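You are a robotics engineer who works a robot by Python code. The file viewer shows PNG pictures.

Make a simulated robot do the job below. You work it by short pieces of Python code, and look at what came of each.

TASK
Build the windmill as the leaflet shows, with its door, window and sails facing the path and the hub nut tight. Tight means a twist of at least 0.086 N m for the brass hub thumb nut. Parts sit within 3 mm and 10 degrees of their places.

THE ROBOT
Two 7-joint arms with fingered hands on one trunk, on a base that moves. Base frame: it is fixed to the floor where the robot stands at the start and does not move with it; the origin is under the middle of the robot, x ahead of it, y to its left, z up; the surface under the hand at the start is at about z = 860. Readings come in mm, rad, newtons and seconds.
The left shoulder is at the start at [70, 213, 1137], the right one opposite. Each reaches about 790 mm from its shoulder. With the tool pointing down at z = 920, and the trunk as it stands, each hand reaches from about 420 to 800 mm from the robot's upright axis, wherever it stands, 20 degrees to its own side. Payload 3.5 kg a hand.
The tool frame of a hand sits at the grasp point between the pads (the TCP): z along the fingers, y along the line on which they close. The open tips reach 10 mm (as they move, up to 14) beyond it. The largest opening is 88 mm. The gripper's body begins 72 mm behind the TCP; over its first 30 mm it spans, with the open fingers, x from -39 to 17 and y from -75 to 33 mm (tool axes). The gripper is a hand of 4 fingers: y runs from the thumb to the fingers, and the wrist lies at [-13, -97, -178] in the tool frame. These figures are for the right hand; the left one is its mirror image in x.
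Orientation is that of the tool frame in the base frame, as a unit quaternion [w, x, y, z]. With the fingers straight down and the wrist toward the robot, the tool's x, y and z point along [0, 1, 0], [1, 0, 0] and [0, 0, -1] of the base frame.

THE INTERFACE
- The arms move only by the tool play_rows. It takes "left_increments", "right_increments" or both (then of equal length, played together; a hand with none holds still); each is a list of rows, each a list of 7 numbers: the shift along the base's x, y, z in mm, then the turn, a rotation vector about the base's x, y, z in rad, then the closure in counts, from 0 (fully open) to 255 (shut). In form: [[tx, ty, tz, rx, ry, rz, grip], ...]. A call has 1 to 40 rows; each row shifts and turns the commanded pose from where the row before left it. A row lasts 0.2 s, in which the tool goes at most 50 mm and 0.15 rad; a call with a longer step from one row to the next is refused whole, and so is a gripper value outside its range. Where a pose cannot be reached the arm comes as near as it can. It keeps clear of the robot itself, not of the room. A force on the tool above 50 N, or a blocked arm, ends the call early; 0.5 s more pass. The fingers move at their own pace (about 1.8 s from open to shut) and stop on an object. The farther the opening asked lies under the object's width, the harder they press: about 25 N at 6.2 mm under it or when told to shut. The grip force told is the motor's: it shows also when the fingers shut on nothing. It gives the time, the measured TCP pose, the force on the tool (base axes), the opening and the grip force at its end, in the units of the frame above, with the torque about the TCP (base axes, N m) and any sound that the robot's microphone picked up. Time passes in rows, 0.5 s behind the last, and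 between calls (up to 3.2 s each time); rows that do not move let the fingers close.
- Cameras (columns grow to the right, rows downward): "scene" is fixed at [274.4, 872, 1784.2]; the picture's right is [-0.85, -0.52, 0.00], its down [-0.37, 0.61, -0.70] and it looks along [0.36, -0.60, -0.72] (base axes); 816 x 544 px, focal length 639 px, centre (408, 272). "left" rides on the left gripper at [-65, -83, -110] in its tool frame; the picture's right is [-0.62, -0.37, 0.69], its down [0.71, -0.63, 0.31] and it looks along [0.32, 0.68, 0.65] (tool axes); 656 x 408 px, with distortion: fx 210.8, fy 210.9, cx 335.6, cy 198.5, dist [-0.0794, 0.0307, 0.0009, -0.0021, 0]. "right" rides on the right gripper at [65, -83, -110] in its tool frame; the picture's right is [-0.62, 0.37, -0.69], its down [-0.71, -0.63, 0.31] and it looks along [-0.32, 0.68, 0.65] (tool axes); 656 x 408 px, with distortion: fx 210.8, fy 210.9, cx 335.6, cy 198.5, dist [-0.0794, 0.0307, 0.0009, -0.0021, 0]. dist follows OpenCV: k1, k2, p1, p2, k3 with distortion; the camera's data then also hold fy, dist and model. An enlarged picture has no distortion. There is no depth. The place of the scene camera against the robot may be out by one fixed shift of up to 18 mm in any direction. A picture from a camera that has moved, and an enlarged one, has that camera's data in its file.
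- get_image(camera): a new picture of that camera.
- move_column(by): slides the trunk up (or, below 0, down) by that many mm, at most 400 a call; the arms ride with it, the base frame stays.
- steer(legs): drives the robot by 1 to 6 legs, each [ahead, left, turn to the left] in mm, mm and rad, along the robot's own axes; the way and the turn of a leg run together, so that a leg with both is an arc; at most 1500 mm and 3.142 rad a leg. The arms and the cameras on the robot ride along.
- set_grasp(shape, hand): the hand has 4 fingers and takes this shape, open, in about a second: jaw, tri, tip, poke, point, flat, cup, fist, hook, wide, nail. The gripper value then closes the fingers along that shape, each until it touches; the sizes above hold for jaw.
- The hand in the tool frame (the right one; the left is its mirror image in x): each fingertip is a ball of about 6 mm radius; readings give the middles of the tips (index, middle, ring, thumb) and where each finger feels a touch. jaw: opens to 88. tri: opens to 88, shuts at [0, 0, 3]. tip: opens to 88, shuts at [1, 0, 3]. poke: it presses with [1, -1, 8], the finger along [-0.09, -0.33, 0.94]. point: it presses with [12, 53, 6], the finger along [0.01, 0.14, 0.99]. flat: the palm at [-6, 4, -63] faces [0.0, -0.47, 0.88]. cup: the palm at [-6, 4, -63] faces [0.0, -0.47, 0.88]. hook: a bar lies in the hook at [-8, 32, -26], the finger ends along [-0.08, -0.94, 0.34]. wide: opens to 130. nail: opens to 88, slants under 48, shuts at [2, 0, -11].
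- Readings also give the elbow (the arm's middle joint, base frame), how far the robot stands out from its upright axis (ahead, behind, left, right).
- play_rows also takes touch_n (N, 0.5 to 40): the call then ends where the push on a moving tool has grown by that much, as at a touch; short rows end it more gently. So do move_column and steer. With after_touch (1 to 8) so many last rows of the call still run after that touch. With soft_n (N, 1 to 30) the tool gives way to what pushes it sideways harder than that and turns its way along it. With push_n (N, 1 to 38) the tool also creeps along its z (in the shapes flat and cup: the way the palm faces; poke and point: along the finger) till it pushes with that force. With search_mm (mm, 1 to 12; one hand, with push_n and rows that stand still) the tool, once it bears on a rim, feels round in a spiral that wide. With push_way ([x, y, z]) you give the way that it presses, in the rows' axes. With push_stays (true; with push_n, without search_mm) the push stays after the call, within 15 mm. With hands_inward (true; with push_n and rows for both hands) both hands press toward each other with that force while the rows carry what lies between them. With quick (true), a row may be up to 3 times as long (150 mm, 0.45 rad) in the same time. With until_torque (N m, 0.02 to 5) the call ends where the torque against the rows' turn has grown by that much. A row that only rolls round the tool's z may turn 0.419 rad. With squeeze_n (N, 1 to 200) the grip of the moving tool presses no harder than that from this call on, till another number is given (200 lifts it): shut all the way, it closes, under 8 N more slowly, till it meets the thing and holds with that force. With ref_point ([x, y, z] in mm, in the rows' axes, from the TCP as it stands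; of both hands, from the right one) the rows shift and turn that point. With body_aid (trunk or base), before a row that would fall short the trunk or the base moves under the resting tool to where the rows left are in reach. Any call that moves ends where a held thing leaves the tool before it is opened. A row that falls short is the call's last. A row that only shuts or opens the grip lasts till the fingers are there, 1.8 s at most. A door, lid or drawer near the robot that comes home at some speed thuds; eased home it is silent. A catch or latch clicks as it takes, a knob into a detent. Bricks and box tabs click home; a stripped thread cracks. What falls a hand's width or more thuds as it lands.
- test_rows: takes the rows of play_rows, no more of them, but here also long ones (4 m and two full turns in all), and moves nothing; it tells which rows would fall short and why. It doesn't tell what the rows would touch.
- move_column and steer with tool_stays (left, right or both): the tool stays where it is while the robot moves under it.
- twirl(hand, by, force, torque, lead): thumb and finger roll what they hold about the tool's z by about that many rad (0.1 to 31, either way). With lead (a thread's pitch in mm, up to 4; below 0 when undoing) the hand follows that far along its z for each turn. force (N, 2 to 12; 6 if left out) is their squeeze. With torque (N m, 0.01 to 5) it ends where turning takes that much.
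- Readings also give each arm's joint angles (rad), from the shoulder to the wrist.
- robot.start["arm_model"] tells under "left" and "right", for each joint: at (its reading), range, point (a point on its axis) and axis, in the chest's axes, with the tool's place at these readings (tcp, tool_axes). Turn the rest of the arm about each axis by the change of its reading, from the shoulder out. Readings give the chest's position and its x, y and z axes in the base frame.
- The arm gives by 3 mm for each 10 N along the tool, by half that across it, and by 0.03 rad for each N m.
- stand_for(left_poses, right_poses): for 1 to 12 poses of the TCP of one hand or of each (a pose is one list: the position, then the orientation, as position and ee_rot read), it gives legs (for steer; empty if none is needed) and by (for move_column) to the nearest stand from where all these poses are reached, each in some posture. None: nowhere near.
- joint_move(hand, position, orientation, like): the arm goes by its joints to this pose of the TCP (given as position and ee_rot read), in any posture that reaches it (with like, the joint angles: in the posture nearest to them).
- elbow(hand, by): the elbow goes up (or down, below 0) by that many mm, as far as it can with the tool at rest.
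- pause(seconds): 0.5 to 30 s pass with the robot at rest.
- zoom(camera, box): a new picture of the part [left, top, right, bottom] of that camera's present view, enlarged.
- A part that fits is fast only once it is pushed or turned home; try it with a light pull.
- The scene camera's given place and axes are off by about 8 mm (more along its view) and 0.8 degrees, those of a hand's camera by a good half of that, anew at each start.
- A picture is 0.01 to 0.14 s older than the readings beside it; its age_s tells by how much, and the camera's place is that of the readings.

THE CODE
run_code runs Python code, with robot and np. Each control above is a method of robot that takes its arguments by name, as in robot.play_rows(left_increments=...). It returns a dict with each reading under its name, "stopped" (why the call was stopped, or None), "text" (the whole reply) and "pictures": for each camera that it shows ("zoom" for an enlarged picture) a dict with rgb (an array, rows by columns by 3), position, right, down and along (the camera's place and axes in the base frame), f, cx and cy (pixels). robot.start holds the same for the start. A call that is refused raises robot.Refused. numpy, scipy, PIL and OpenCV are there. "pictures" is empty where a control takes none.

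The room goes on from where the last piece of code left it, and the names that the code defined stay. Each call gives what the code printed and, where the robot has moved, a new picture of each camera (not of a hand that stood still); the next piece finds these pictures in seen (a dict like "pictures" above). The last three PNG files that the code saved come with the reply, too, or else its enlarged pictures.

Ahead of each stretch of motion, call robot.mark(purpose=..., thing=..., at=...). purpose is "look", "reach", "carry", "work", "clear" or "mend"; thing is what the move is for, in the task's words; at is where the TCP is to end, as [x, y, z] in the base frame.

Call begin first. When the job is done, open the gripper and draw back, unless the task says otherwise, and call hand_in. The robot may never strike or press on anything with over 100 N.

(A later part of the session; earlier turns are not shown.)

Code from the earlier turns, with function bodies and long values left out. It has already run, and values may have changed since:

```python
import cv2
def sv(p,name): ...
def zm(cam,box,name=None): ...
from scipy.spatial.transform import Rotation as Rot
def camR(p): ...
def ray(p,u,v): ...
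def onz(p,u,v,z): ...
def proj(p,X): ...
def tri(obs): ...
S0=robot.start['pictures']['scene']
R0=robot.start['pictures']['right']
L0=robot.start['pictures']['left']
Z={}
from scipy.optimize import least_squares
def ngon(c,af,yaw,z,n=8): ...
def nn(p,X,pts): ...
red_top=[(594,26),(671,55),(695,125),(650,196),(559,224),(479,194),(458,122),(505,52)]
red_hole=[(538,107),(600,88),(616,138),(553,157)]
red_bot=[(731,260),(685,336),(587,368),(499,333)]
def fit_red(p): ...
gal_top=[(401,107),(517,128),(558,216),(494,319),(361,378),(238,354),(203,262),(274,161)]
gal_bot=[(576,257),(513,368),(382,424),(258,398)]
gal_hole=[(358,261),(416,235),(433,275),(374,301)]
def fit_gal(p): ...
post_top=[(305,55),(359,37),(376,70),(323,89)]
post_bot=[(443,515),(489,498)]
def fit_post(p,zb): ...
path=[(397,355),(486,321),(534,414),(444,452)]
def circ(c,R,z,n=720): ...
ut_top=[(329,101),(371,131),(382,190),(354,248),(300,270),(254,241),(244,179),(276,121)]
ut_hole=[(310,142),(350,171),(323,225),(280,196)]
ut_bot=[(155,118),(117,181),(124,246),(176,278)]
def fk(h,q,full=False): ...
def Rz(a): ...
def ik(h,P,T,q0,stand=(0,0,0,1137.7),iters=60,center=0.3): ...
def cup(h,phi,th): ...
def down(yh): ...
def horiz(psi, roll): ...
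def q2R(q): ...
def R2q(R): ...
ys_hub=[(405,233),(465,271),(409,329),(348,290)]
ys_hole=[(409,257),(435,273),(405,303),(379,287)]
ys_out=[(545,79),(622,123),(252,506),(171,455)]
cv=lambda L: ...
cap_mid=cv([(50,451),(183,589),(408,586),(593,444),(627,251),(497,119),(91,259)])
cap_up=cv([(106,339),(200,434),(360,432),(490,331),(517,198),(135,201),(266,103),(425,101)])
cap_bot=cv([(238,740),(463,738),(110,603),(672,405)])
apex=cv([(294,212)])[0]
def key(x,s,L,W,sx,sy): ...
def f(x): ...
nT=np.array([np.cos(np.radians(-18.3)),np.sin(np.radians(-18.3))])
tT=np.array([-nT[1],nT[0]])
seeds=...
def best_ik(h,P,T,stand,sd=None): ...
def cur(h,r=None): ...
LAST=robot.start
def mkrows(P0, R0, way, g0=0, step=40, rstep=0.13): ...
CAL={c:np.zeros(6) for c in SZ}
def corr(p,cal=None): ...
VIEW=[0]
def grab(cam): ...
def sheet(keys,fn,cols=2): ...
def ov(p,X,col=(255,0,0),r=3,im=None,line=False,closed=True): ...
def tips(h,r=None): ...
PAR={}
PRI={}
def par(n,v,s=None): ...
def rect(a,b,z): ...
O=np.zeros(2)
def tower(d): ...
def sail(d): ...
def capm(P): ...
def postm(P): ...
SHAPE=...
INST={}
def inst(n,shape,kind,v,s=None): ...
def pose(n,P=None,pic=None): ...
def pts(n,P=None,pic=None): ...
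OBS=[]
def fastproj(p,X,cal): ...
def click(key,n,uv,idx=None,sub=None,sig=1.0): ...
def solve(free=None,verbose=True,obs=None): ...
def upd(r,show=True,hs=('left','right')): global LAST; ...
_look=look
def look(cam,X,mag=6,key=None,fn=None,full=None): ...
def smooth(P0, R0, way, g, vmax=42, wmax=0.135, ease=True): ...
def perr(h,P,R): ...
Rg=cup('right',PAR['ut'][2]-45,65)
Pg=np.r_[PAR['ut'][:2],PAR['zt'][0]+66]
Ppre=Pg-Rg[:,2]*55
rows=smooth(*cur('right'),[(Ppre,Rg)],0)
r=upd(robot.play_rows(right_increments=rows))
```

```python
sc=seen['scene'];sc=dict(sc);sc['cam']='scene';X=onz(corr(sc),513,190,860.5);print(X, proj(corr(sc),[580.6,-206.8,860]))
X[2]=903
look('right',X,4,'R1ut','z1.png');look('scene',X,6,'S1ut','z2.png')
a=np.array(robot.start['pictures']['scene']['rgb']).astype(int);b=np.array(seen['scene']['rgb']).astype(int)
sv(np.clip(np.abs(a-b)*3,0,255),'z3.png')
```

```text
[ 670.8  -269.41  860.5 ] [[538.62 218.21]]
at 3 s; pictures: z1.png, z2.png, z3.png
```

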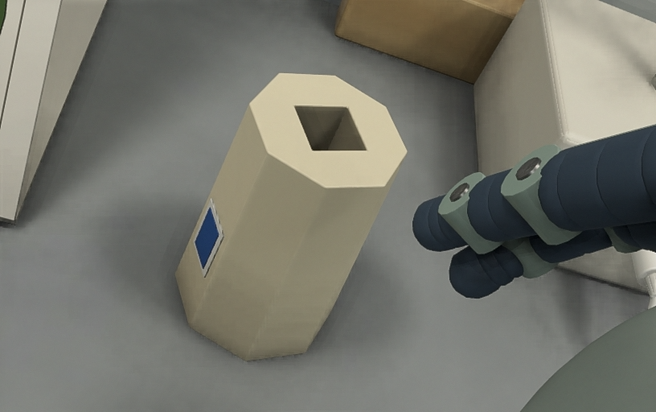

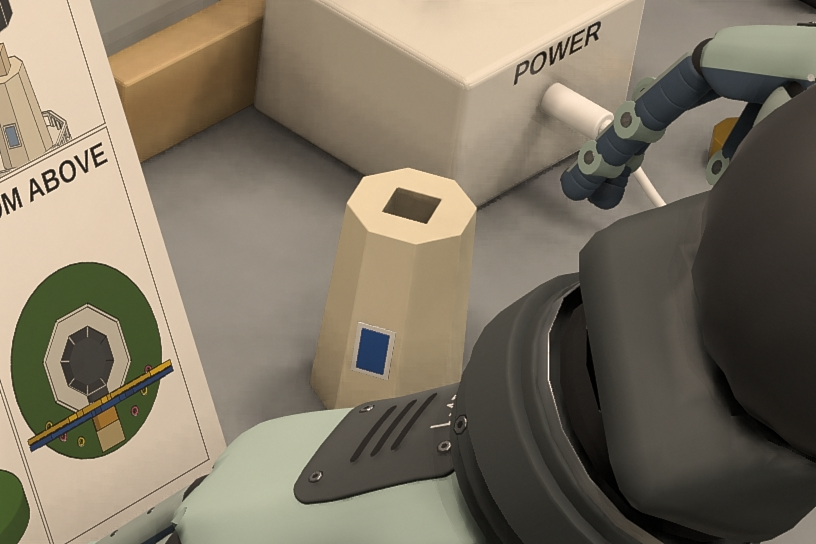

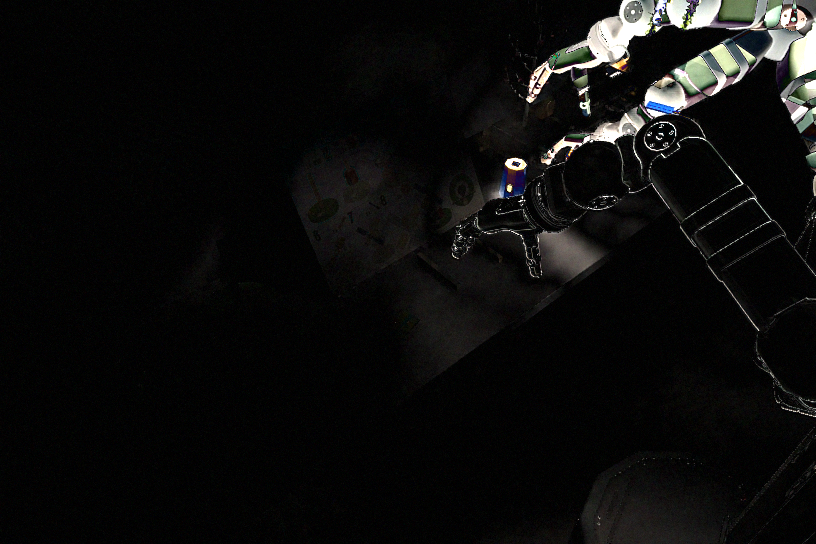

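```python
inst('ut1','ut','table',[662,-250,105])
tS=[(408,168),(455,180),(477,209),(462,236),(416,245),(369,232),(346,203),(362,176)];hS=[(397,187),(442,198),(428,224),(382,213)]
p=corr(Z['S1ut']);P=np.array([onz(p,u,v,945) for u,v in hS]);c=P.mean(0);d=(P[2]+P[3])/2-c;PAR['ut1'][:]=[c[0],c[1],np.degrees(np.arctan2(d[1],d[0]))];print(PAR['ut1'])
print(click('S1ut','ut1',tS+hS))
print(click('R1ut','ut1',[(280,72),(336,76),(385,107),(407,152),(386,186),(324,187),(268,152),(249,105),(294,106),(347,107),(367,150),(312,150),(175,274),(189,326),(247,360),(305,352)]))
sd=solve(verbose=['zt','ut1','d_ut','post','red'])
t,R=pose('ut1');im=ov(Z['R1ut'],pts('ut1'));im=ov(Z['R1ut'],t+np.array([[25,0,30.]])@R.T,im=im,col=(0,255,0),r=6);sv(im,'z1.png')
look('right',[650,-55,866],2.5,'R1bar','z2.png')
look('right',[690,-100,950],2.0,'R1leaf','z3.png')
```

```text
[ 667.28 -253.01   96.79]
[4, 3, 2, 1, 0, 7, 6, 5, 18, 17, 16, 19]
[6, 5, 4, 3, 2, 1, 0, 7, 19, 18, 17, 16, 15, 8, 9, 10]
{'capred:red': 0.7, 'gal:gal': 1.3, 'post:post': 0.5, 'base:post': 0.5, 'ut:ut': 0.9, 'ys:ys': 0.8, 'cap:cap': 0.7, 'R0ys:ys': 0.5, 'L0ys:ys': 0.8, 'L0red:red': 0.6, 'L0post:post': 0.7, 'R0bar:bar1': 0.8, 'R0bar:bar2': 0.5, 'L0bar:bar1': 0.5, 'L0bar:bar2': 0.6, 'S0bar:bar1': 0.5, 'S0bar:bar2': 0.7, 'S0rh:tip0': 0.5, 'S0rh:tip1': 0.4, 'S0lh:tip2': 0.4, 'S0lh:tip3': 0.5, 'S1ut:ut1': 0.7, 'R1ut:ut1': 0.8}
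scene [-3.76  2.49  3.52] [0.46 0.63 0.19] +- [1.72 1.55 2.93] [0.09 0.09 0.09]
left [-5.35  4.66  4.59] [ 0.08 -0.01  0.01] +- [1.62 1.48 0.99] [0.15 0.14 0.1 ]
right [-4.73  4.39  1.4 ] [ 0.35 -0.15 -0.27] +- [1.13 0.85 1.42] [0.13 0.12 0.1 ]
zt [860.47] +- [1.73]
d_ut [44.32 53.33 84.15 17.33] +- [0.22 0.39 0.51 0.16]
red [730.19 455.66  52.31] +- [1.27 1.34 0.18]
post [933.34 364.62 150.29] +- [1.72 1.41 0.24]
ut1 [ 666.22 -252.47   95.12] +- [1.01 1.37 0.25]
at 3 s; pictures: z1.png, z2.png, z3.png
```

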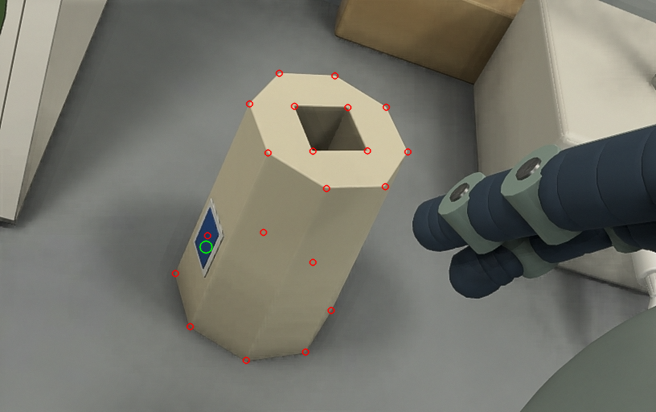

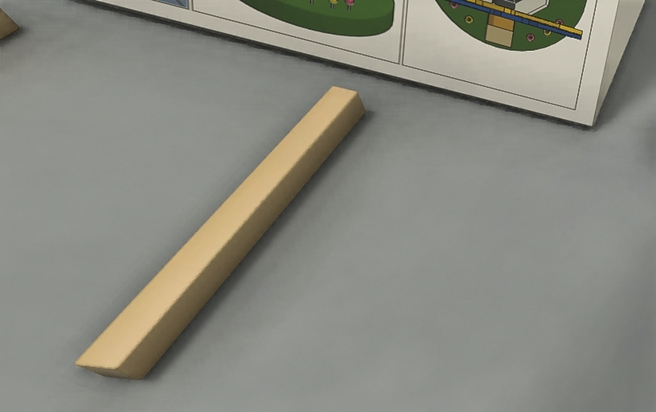

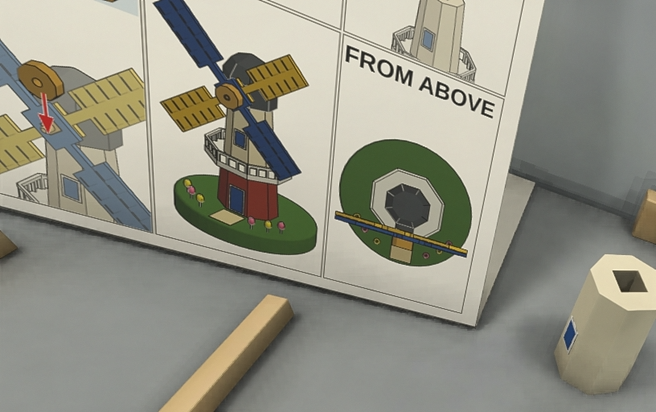

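```python
click('R1bar','bar2',[(334,86),(356,91),(119,369),(76,363),(143,378),(366,110)],sig=2)
sd=solve(verbose=False);print(PAR['ut1'],PAR['zt'],PAR['right'])
p=corr(Z['S1ut']);print('box',onz(p,256,106,860.5),onz(p,478,208,860.5))
Rg=cup('right',PAR['ut1'][2]-45,65);Pg=np.r_[PAR['ut1'][:2],PAR['zt'][0]+67]
robot.mark(purpose='reach',thing='upper tower',at=list(map(float,Pg)))
rows=smooth(*cur('right'),[(Pg-Rg[:,2]*48+[-12,5,0],Rg),(Pg-Rg[:,2]*22,Rg),(Pg,Rg)],(0,40),vmax=26);print(len(rows),robot.test_rows(right_increments=rows)['text'])
r=upd(robot.play_rows(right_increments=rows),hs=['right']);perr('right',Pg,Rg);print(r['right_fingertips'])
z=look('right',[*PAR['ut1'][:2],915],2.6,'R2ut');sv(ov(z,pts('ut1')),'z1.png')
```

```text
[ 665.97 -252.13   95.07] [860.45] [-5.    4.44  1.17  0.01 -0.   -0.  ]
box [ 790.02 -396.46  860.5 ] [ 681.42 -377.95  860.5 ]
7 every row is in reach
right fingertips at the last pose, as now bent (base frame): [[709.0, -279.0, 929.0], [702.0, -289.0, 922.0], [637.0, -279.0, 960.0], [629.0, -221.0, 927.0]]
t 5.3 stopped: None
right [ 668.3 -253.4  929.1] F [0.1, 0.2, -0.6] T [0.0, -0.01, 0.01] w 74.0 g 0.1 q [2.06 0.54 0.68 1.46 0.64 0.21 0.21]
  err right [-2.33  1.27 -1.65] [-0.09  0.33  0.04]
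[[7.4, 37.7, 4.9], [-8.5, 36.0, 4.9], [-20.6, -6.2, -49.3], [-0.3, -31.0, 4.9]]
at 5 s; pictures: scene, right, z1.png
```

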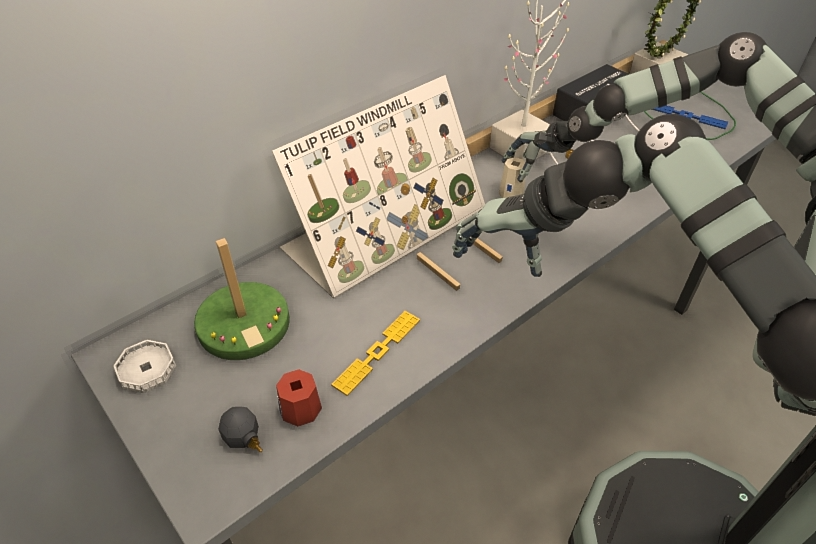

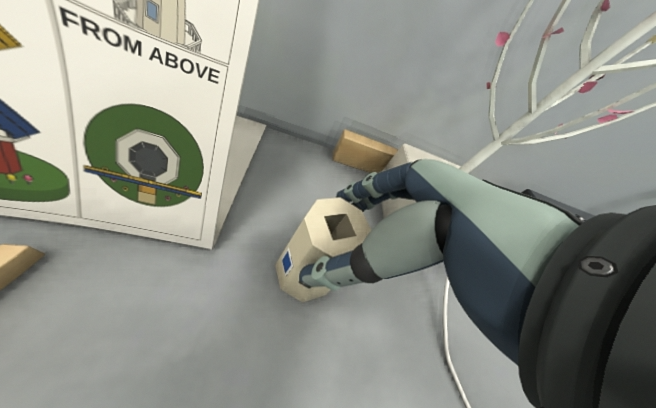

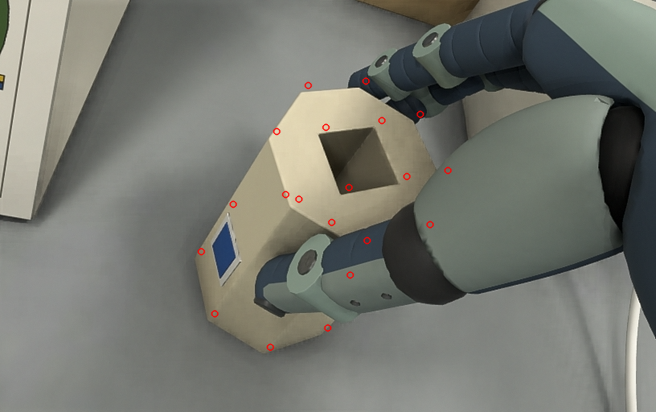

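```python
MOUNT={}
for h,p in(('left',L0),('right',R0)):
    P,R=cur(h,robot.start);MOUNT[h]=(R.T@(p['position']-P),R.T@camR(p));print(h,MOUNT[h][0])
def tcp_from(p,h):
    Rt=camR(p)@MOUNT[h][1].T;return p['position']-Rt@MOUNT[h][0],Rt
def now(h): return tcp_from(grab(h),h)
def look(cam,X,mag=6,key=None,fn=None,full=None):
    z=_look(cam,X,mag,key,fn,full);z['tcp']=TCPNOW();return z
_tn={}
def TCPNOW():
    if _tn.get('v')!=VIEW[0]: _tn['v']=VIEW[0];_tn['t']={h:now(h) for h in('left','right')}
    return _tn['t']
print('settled',TCPNOW()['right'][0],'R1',tcp_from(Z['R1ut'],'right')[0],Ppre)
print(click('R2ut','ut1',[(301,92),(358,88),(271,137),(292,206),(318,134),(374,127),(399,183),(341,194),(196,256),(208,320),(266,353)]))
sd=solve(verbose=['zt','ut1','d_ut','post','red'])
P,R=TCPNOW()['right'];print('tower axis in tool',R.T@(np.r_[PAR['ut1'][:2],P[2]]-P))
z=look('scene',[*PAR['ut1'][:2],925],6,'S2ut');sv(ov(z,P+np.array(r['right_fingertips'])@R.T,r=16,im=ov(z,pts('ut1'))),'z1.png')
```

```text
left [ -68.72  -84.2  -110.6 ]
right [  66.34  -83.17 -111.14]
settled [ 666.72 -253.72  927.43] R1 [ 563.85 -225.11  976.03] [ 565.6  -224.56  976.33]
[6, 5, 7, 0, 19, 18, 17, 16, 15, 8, 9]
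{'capred:red': 0.7, 'gal:gal': 1.3, 'post:post': 0.6, 'base:post': 0.5, 'ut:ut': 1.4, 'ys:ys': 0.8, 'cap:cap': 0.7, 'R0ys:ys': 0.7, 'L0ys:ys': 0.8, 'L0red:red': 0.6, 'L0post:post': 0.7, 'R0bar:bar1': 1.0, 'R0bar:bar2': 0.9, 'L0bar:bar1': 0.5, 'L0bar:bar2': 0.5, 'S0bar:bar1': 0.5, 'S0bar:bar2': 0.7, 'S0rh:tip0': 0.9, 'S0rh:tip1': 0.7, 'S0lh:tip2': 0.9, 'S0lh:tip3': 0.6, 'S1ut:ut1': 0.9, 'R1ut:ut1': 1.1, 'R1bar:bar2': 0.9, 'R2ut:ut1': 1.4}
scene [-3.15  1.99  6.15] [0.42 0.67 0.09] +- [1.55 1.42 2.1 ] [0.08 0.07 0.08]
left [-2.29  3.32  5.08] [ 0.02  0.06 -0.  ] +- [1.46 1.35 0.95] [0.14 0.13 0.09]
right [0.11 3.1  7.3 ] [-0.13 -0.86 -0.49] +- [0.73 0.66 1.22] [0.07 0.07 0.07]
zt [857.41] +- [1.09]
d_ut [43.86 53.88 84.59 17.12] +- [0.16 0.33 0.32 0.14]
red [729.96 453.15  52.38] +- [1.15 0.89 0.16]
post [933.5  362.23 150.46] +- [1.48 0.9  0.22]
ut1 [ 666.51 -255.65   95.47] +- [0.81 0.87 0.21]
tower axis in tool [-1.46  1.07 -0.69]
at 5 s; pictures: z1.png
```

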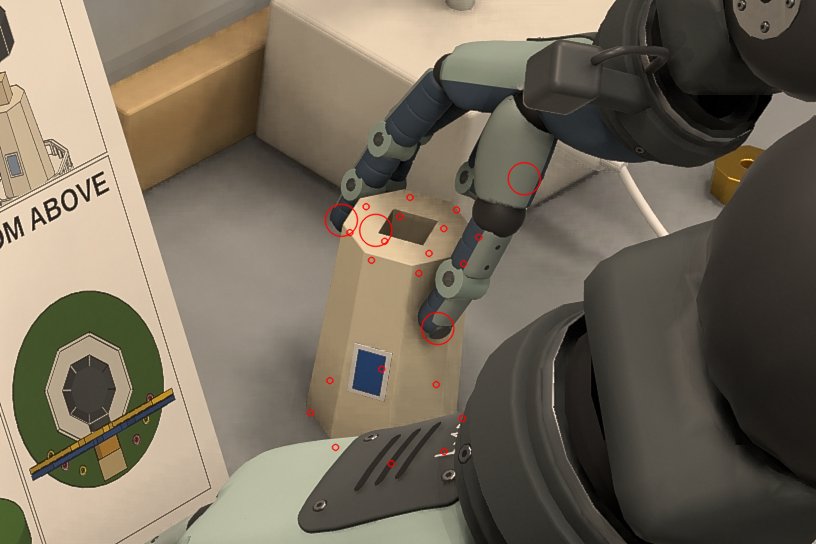

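```python
print(r['text'])
OBS[:]=[o for o in OBS if o[0]!='R2ut']
sd=solve(verbose=False);print(PAR['ut1'],PAR['right'],PAR['zt'])
g=robot.get_image(camera='right');print(g['text'])
t,R=pose('ut1');inst('ut2','ut','free',np.r_[t,Rot.from_matrix(R).as_rotvec()])
click('R2ut','ut2',[(301,92),(358,88),(271,137),(292,206),(318,134),(374,127),(399,183),(341,194),(196,256),(208,320),(266,353)])
print(click('S2ut','ut2',[(342,222),(365,251),(413,264),(393,209),(438,218),(424,245),(379,234),(308,408)]))
solve(free=['ut2']);t2,R2=pose('ut2');print(t2-t,np.degrees(Rot.from_matrix(R2@R.T).as_rotvec()))
z=look('right',[*PAR['ut1'][:2],925],3.5,'tmp','z1.png')
```

```text
time: 5.3
left_position: [480.3, 292.1, 1198.6]
left_ee_rot: [0.0, 0.708, 0.707, 0.0]
left_contact_force: [-0.2, -0.3, -0.3]
left_wrist_torque: [-0.03, -0.01, -0.03]
left_gripper_width: 87.4
left_grip_force: 0.0
left_shape: jaw
left_fingertips: [[-5.3, 49.3, 1.8], [9.5, 50.2, 3.1], [22.6, 50.1, -0.2], [-0.4, -49.9, 0.9]]
left_joint angles: [2.892, 0.771, 0.806, 1.728, 1.243, -0.419, -0.728]
left_elbow: [143.2, 404.2, 1350.6]
right_position: [668.3, -253.4, 929.1]
right_ee_rot: [-0.091, 0.884, 0.413, 0.199]
right_contact_force: [0.1, 0.2, -0.6]
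right_wrist_torque: [0.0, -0.01, 0.01]
right_gripper_width: 74.0
right_grip_force: 0.1
right_shape: tri
right_fingertips: [[7.4, 37.7, 4.9], [-8.5, 36.0, 4.9], [-20.6, -6.2, -49.3], [-0.3, -31.0, 4.9]]
right_touch: [-, -, -, [-0.1, -25.1, 5.1]]
right_joint angles: [2.063, 0.536, 0.679, 1.464, 0.635, 0.209, 0.206]
right_elbow: [310.7, -347.2, 1240.1]
right joints allow a turn about the tool's z of: [0.873, -2.094]
trunk travel left (down, up): [-700.0, 140.0]
robot x, y, heading: [-0.7, 2.6, 0.002]
stands out: [711.0, 265.0, 482.0, 425.0]
chest position: [3.9, 0.9, 1135.7]
chest axes: [[1.0, 0.0, -0.0031], [0.0, 1.0, -0.0002], [0.0031, 0.0002, 1.0]]
[ 665.97 -252.13   95.07] [-5.    4.44  1.17  0.01 -0.   -0.  ] [860.45]
taken
[6, 7, 0, 18, 17, 16, 19, 14]
{'R2ut:ut2': 2.1, 'S2ut:ut2': 9.8}
ut2 [ 664.86 -250.25  859.4     0.01    0.      1.66] +- [0.29 0.3  0.72 0.01 0.   0.01]
[-1.11  1.88 -1.05] [0.19 0.51 0.23]
at 5 s; pictures: z1.png
```

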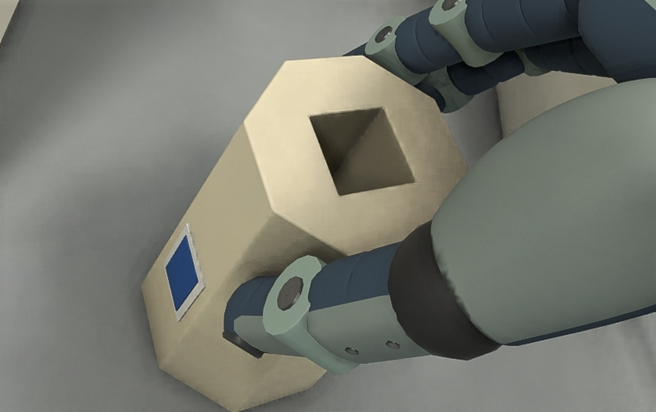

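```python
OBS[:]=[o for o in OBS if o[1]!='ut2']
r=upd(robot.play_rows(right_increments=[[0,0,0,0,0,0,255]],squeeze_n=15),hs=['right']);print(r['right_fingertips'],r.get('right_touch'))
z=look('right',[*PAR['ut1'][:2],915],2.8,'R3ut');sv(ov(z,pts('ut1')),'z1.png')
z=look('scene',[*PAR['ut1'][:2],925],6,'S3ut');sv(ov(z,pts('ut1')),'z2.png')
```

```text
t 7.3 stopped: None
right [ 668.6 -253.5  929.5] F [1.2, -0.2, -0.2] T [0.02, 0.0, -0.01] w 46.4 g 8.3 q [2.06 0.54 0.68 1.46 0.64 0.21 0.21]
[[7.5, 22.4, 4.5], [-8.4, 24.0, 2.7], [-20.8, -6.4, -46.2], [-0.1, -34.6, 3.0]] [[7.1, 16.8, 4.5], None, None, [-0.5, -29.1, 3.0]]
at 7 s; pictures: scene, right, z1.png, z2.png
```

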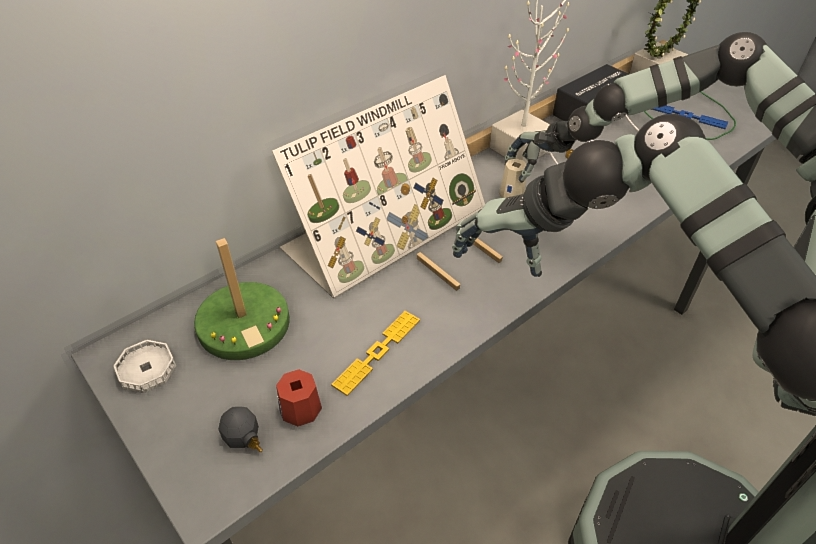

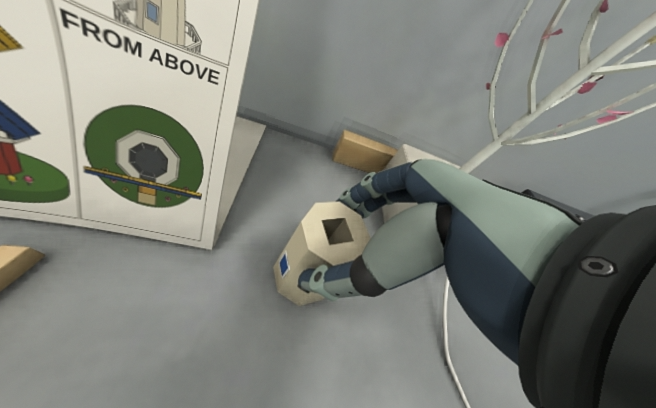

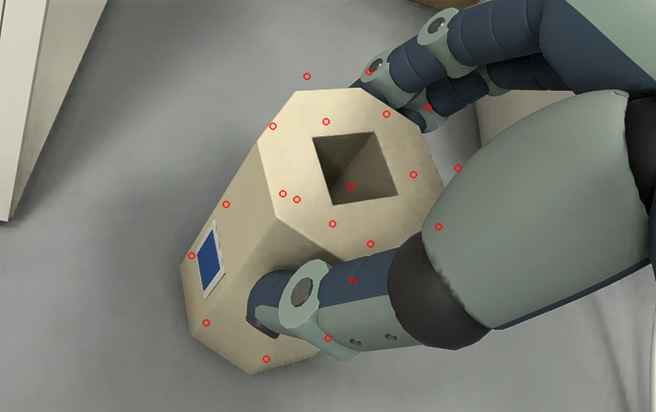

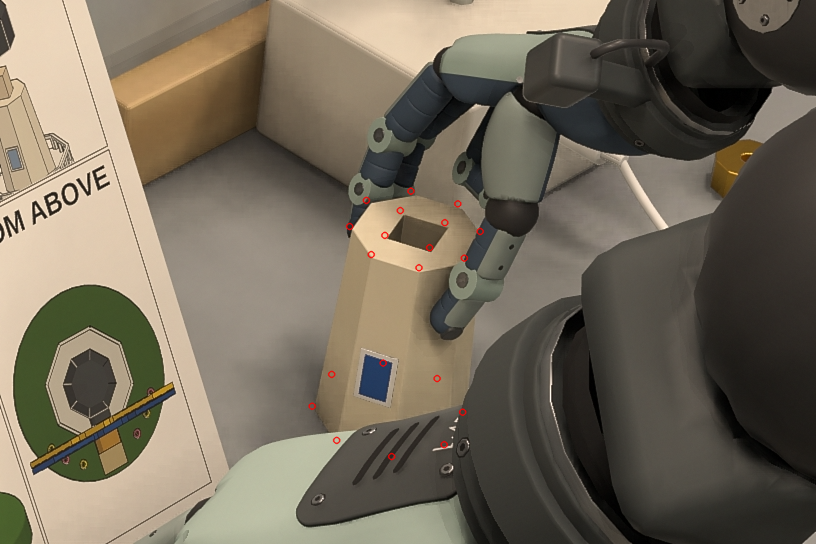

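```python
print(r['text'])
for nm,p in (('r',r['pictures'].get('right')),('seen',seen['right']),('grab',grab('right')),('zoom',Z['R3ut'])):
    if p is None: print(nm,None);continue
    P,R=cur('right');print(nm,p['position'],R.T@(p['position']-P),np.degrees(Rot.from_matrix((R.T@camR(p))@MOUNT['right'][1].T).as_rotvec()))
p=grab('left');P,R=cur('left');print(R.T@(p['position']-P),np.degrees(Rot.from_matrix((R.T@camR(p))@MOUNT['left'][1].T).as_rotvec()))
print(MOUNT['right'][1].T,MOUNT['left'][1].T)
```

```text
time: 7.3
left_position: [480.6, 292.1, 1198.5]
left_ee_rot: [0.0, 0.708, 0.707, 0.0]
left_contact_force: [0.3, -0.2, 0.4]
left_mean force: [0.05, 0.0, -0.22]
left_wrist_torque: [0.0, -0.02, 0.0]
left_gripper_width: 87.4
left_grip_force: 0.1
left_shape: jaw
left_fingertips: [[-5.3, 49.3, 1.8], [9.5, 50.2, 3.1], [22.6, 50.1, -0.2], [-0.4, -49.9, 0.9]]
left_joint angles: [2.89, 0.771, 0.805, 1.726, 1.243, -0.419, -0.728]
left_elbow: [144.0, 401.7, 1351.2]
right_position: [668.6, -253.5, 929.5]
right_ee_rot: [-0.09, 0.885, 0.412, 0.198]
right_contact_force: [1.2, -0.2, -0.2]
right_mean force: [0.29, -0.16, -0.01]
right_wrist_torque: [0.02, 0.0, -0.01]
right_gripper_width: 46.4
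right_grip_force: 8.3
right_shape: tri
right_fingertips: [[7.5, 22.4, 4.5], [-8.4, 24.0, 2.7], [-20.8, -6.4, -46.2], [-0.1, -34.6, 3.0]]
right_touch: [[7.1, 16.8, 4.5], -, -, [-0.5, -29.1, 3.0]]
right_joint angles: [2.063, 0.536, 0.679, 1.464, 0.637, 0.209, 0.206]
right_elbow: [310.9, -348.1, 1242.7]
right joints allow a turn about the tool's z of: [0.873, -2.094]
trunk travel left (down, up): [-700.0, 140.0]
robot x, y, heading: [-0.7, 2.6, 0.002]
stands out: [702.0, 265.0, 482.0, 425.0]
chest position: [4.0, 0.9, 1135.6]
chest axes: [[1.0, 0.0, -0.0032], [0.0, 1.0, -0.0002], [0.0032, 0.0002, 1.0]]
r None
seen [ 611.3 -190.7 1056.4] [  64.05  -83.8  -110.48] [ 0.24  0.11 -0.11]
grab [ 611.3 -190.7 1056.4] [  64.05  -83.8  -110.48] [ 0.24  0.11 -0.11]
zoom [ 611.3 -190.7 1056.4] [  64.05  -83.8  -110.48] [ 0.24  0.11 -0.11]
[ -67.82  -83.1  -110.3 ] [-0.02 -0.06  0.01]
[[-0.62  0.37 -0.69]
 [-0.71 -0.63  0.31]
 [-0.32  0.69  0.65]] [[-0.62 -0.37  0.69]
 [ 0.71 -0.63  0.3 ]
 [ 0.33  0.68  0.65]]
at 7 s; pictures: none, as the robot has not moved
```

```python
S0c=corr({**S0,'cam':'scene'});L0c=corr({**L0,'cam':'left'});R0c=corr({**R0,'cam':'right'})
print('leaf TL',tri([(S0c,273.5,151),(L0c,315,56)]),'BL',onz(S0c,334,296,860),'BR',onz(S0c,488,215,860),'rearL',onz(S0c,280,246,860))
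W=PAR['post'][:2].copy();PSI=PAR['post'][2]-180;fw=np.array([np.cos(np.radians(PSI)),np.sin(np.radians(PSI))]);print(W,PSI)
red=PAR['red'];gal=PAR['gal'];cap=PAR['cap'];ys=PAR['ys']
opts={
 'red':('left',[([*red[:2],908],cup('left',-172.4,45)),([*W,1130],cup('left',-74.3,45)),([*W,936],cup('left',-74.3,45))]),
 'gal':('left',[([*gal[:2],875],cup('left',-116.6,65)),([*W,1100],cup('left',-119.3,65)),([*W,968],cup('left',-119.3,65))]),
 'ut':('right',[([760,215,1140],cup('right',105.7,65)),([*W,1150],cup('right',105.7,65)),([*W,1027],cup('right',105.7,65))]),
 'cap':('left',[([*cap[:2],880],down(-57.7)),([*W,1100],down(-74.3))]),
 'ys':('left',[([*ys[:2],870],down(-5.7))]),
 'hubL':('left',[([*(W-fw*40),1060],horiz(PSI,-45)),([*(W-fw*100),1060],horiz(PSI,-45))]),
 'hubR':('right',[([*(W-fw*40),1060],horiz(PSI,45)),([*(W-fw*100),1060],horiz(PSI,45))])}
for n_,t_,hd,cz in [(120,520,-18,1210),(140,520,-18,1210),(120,490,-12,1210),(140,490,-12,1210),(120,550,-22,1210),(140,550,-22,1210),(120,520,-10,1210),(120,460,-10,1210),(120,520,-18,1170)]:
    xy=nT*n_+tT*t_;st=(xy[0],xy[1],hd,cz)
    print(n_,t_,hd,cz,xy,{k:round(float(min(best_ik(h,P,T,st,sd=[seeds[0],seeds[2]])[0] for P,T in L)),2) for k,(h,L) in opts.items()})
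lp=[[*map(float,P),*map(float,R2q(T))] for k,(h,L) in opts.items() if h=='left' for P,T in L];rp=[[*map(float,P),*map(float,R2q(T))] for k,(h,L) in opts.items() if h=='right' for P,T in L]
print(robot.stand_for(left_poses=lp,right_poses=rp)['text'])
```

```text
leaf TL (array([ 967.54,  176.9 , 1125.14]), [1.1, 1.1]) BL [830.66 219.58 860.  ] BR [ 679.89 -157.37  860.  ] rearL [1011.38  161.58  860.  ]
[933.35 364.67] -29.72929089234259
120 520 -18 1210 [277.21 456.02] {'red': 0.74, 'gal': 0.49, 'ut': -0.07, 'cap': 0.54, 'ys': 0.12, 'hubL': 0.38, 'hubR': 0.35}
140 520 -18 1210 [296.2  449.74] {'red': 0.71, 'gal': 0.75, 'ut': 0.23, 'cap': 0.47, 'ys': 0.09, 'hubL': 0.3, 'hubR': 0.35}
120 490 -12 1210 [267.79 427.54] {'red': 0.81, 'gal': -0.25, 'ut': 0.25, 'cap': 0.54, 'ys': 0.14, 'hubL': 0.48, 'hubR': 0.11}
140 490 -12 1210 [286.78 421.26] {'red': 0.79, 'gal': -0.03, 'ut': 0.34, 'cap': 0.58, 'ys': 0.11, 'hubL': 0.4, 'hubR': 0.08}
120 550 -22 1210 [286.63 484.5 ] {'red': 0.69, 'gal': 0.79, 'ut': -0.16, 'cap': 0.46, 'ys': 0.09, 'hubL': 0.32, 'hubR': 0.35}
140 550 -22 1210 [305.62 478.23] {'red': 0.65, 'gal': 0.86, 'ut': 0.18, 'cap': 0.39, 'ys': 0.06, 'hubL': 0.24, 'hubR': 0.37}
120 520 -10 1210 [277.21 456.02] {'red': 0.73, 'gal': -0.2, 'ut': 0.44, 'cap': 0.41, 'ys': 0.05, 'hubL': 0.46, 'hubR': 0.19}
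120 460 -10 1210 [258.37 399.06] {'red': 0.82, 'gal': -0.42, 'ut': 0.19, 'cap': 0.51, 'ys': 0.19, 'hubL': 0.52, 'hubR': 0.06}
120 520 -18 1170 [277.21 456.02] {'red': 0.67, 'gal': 0.66, 'ut': -0.18, 'cap': 0.48, 'ys': 0.12, 'hubL': 0.32, 'hubR': 0.31}
legs: [[375.0, 375.0, 0.0]]
by: 100.0
at 7 s; pictures: scene
```

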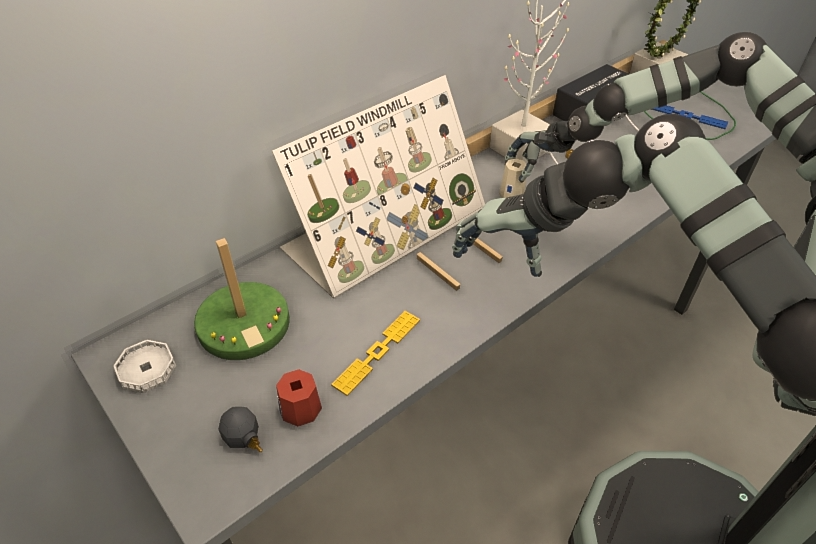

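```python
robot.mark(purpose='carry',thing='upper tower',at=[760.,215.,1140.])
r=upd(robot.move_column(by=70));print(r['right_fingertips'],r.get('right_touch'),r['chest position'])
P,R=TCPNOW()['right']
z=look('right',P+[0,0,-12],2.8,'R4ut','z1.png')
z=look('scene',P+[0,0,-12],6,'S4ut','z2.png')
```

```text
t 8.7 stopped: None
left [ 481.1  290.4 1267.7] F [-0.2, 0.8, 0.3] T [0.02, -0.01, -0.02] w 87.4 g 0.1 q [ 2.89  0.77  0.81  1.73  1.24 -0.42 -0.73]
right [ 667.4 -253.8  998.4] F [0.5, 0.0, -0.5] T [0.02, 0.0, -0.01] w 38.0 g 15.1 q [2.05 0.55 0.7  1.46 0.65 0.22 0.19]
[[7.7, 20.4, 4.0], [-6.6, 21.2, 3.6], [-21.5, -2.8, -55.3], [0.0, -32.1, 3.1]] [[7.7, 17.6, 3.7], [-7.5, 18.1, 3.7], None, [0.0, -28.9, 3.3]] [4.4, 0.0, 1205.9]
at 9 s; pictures: scene, right, left, z1.png, z2.png
```

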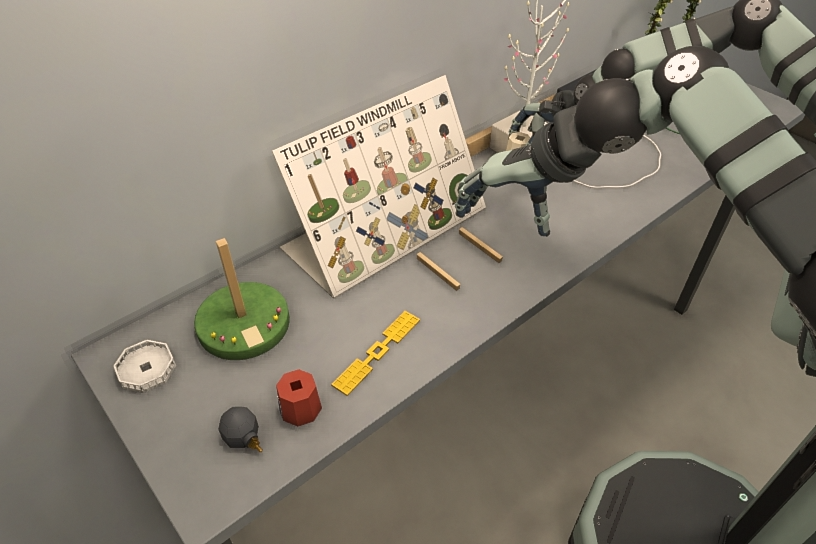

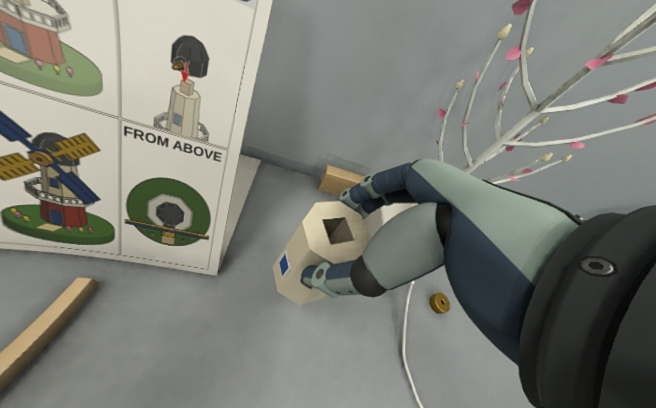

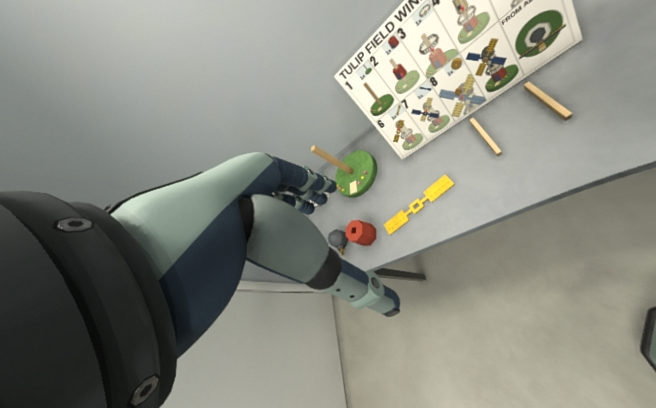

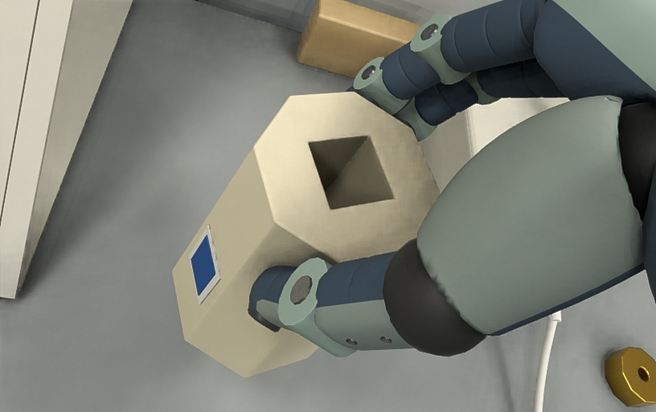

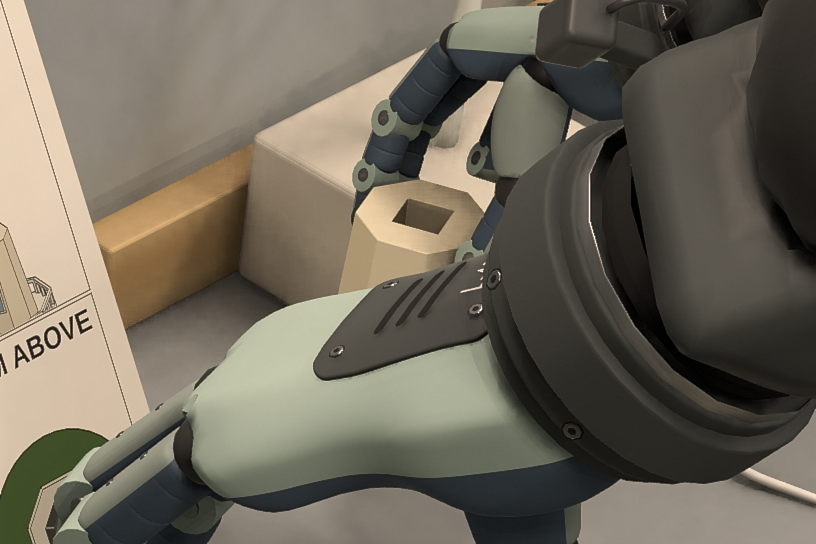

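```python
look('right',[602,-472,866],5,'R4nut','z1.png')
look('right',[650,-55,866],2.5,'R4bar')
CMD={'left':(np.array([481.,291.5,1268.]),down(0)),'right':(Pg+[2.0,-0.6,70.8],Rg)}
def play(left=None,right=None,show=True,**kw):
    if left is not None and right is not None:
        n=max(len(left),len(right))
        left=left+[[0,0,0,0,0,0,left[-1][6]]]*(n-len(left));right=right+[[0,0,0,0,0,0,right[-1][6]]]*(n-len(right))
    a={}
    if left is not None:a['left_increments']=left
    if right is not None:a['right_increments']=right
    r=upd(robot.play_rows(**a,**kw),show=show,hs=[h for h in('left','right') if h+'_increments' in a])
    for h,rows in(('left',left),('right',right)):
        if rows is None: continue
        if r['stopped'] or any(k in kw for k in('soft_n','push_n')): CMD[h]=cur(h)
        else:
            P,R=CMD[h]
            for w in rows: P=P+w[:3];R=Rot.from_rotvec(w[3:6]).as_matrix()@R
            CMD[h]=(P,R)
            if show: perr(h,P,R)
        if show and r.get(h+'_touch') is not None: print('  touch',r[h+'_touch'])
    extra=[l for l in r['text'].split('\n') if not l.startswith(('left_','right_','time','trunk','robot x','stands','chest','left joints','right joints'))]
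    if extra: print(extra)
    return r
def test(left=None,right=None):
    for h,rows in(('left',left),('right',right)):
        if rows is not None: print(h,len(rows),robot.test_rows(**{h+'_increments':rows})['text'].split('\n'+h+' fingertips')[0])
def leg_to(x,y,hd):
    x0,y0,h0=LAST['robot x, y, heading'];th=np.radians(hd)-h0
    d=Rz(-np.degrees(h0))[:2,:2]@[x-x0,y-y0]
    V=np.eye(2) if abs(th)<1e-4 else np.array([[np.sin(th),-(1-np.cos(th))],[1-np.cos(th),np.sin(th)]])/th
    a=np.linalg.solve(V,d);return [float(a[0]),float(a[1]),float(th)]
rows=smooth(*CMD['right'],[([610,-205,1050],cup('right',68,65)),([505,-105,1140],cup('right',121,65))],255)
test(right=rows)
r=play(right=rows)
xy=nT*145+tT*520;lg=leg_to(xy[0],xy[1],-16);print(xy,lg)
r=upd(robot.steer(legs=[lg]));print(r['robot x, y, heading'],r['chest position'],r.get('right_touch'))
CMD={h:cur(h) for h in CMD}
```

```text
right 11 every row is in reach
t 11.4 stopped: None
right [ 505.6 -106.1 1140.5] F [0.2, 0.1, -1.2] T [-0.01, 0.0, 0.01] w 38.1 g 14.5 q [ 2.44  0.74  0.79  1.83  0.42 -0.47 -0.59]
  err right [-0.6  1.1 -0.5] [-0.19  0.03 -0.07]
  touch [[7.0, 18.5, 4.3], [-7.5, 18.5, 3.1], None, [0.6, -28.6, 2.7]]
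[300.94 448.17] [237.96215716117771, 484.5752483904555, -0.28125268031909273]
t 14.7 stopped: None
left [ 848.3  584.1 1270.4] F [0.4, -0.1, -0.3] T [-0.01, 0.01, -0.02] w 87.4 g 0.0 q [ 2.89  0.77  0.81  1.73  1.24 -0.42 -0.73]
right [ 759.9  195.5 1139.9] F [0.2, -0.2, -0.5] T [0.03, 0.0, 0.0] w 38.1 g 14.9 q [ 2.44  0.74  0.79  1.83  0.42 -0.48 -0.59]
[309.2, 438.1, -0.284] [309.9, 437.5, 1207.0] [[7.2, 18.1, 4.5], [-7.6, 17.0, 3.6], None, [0.3, -28.6, 2.7]]
at 15 s; pictures: scene, right, left, z1.png
```

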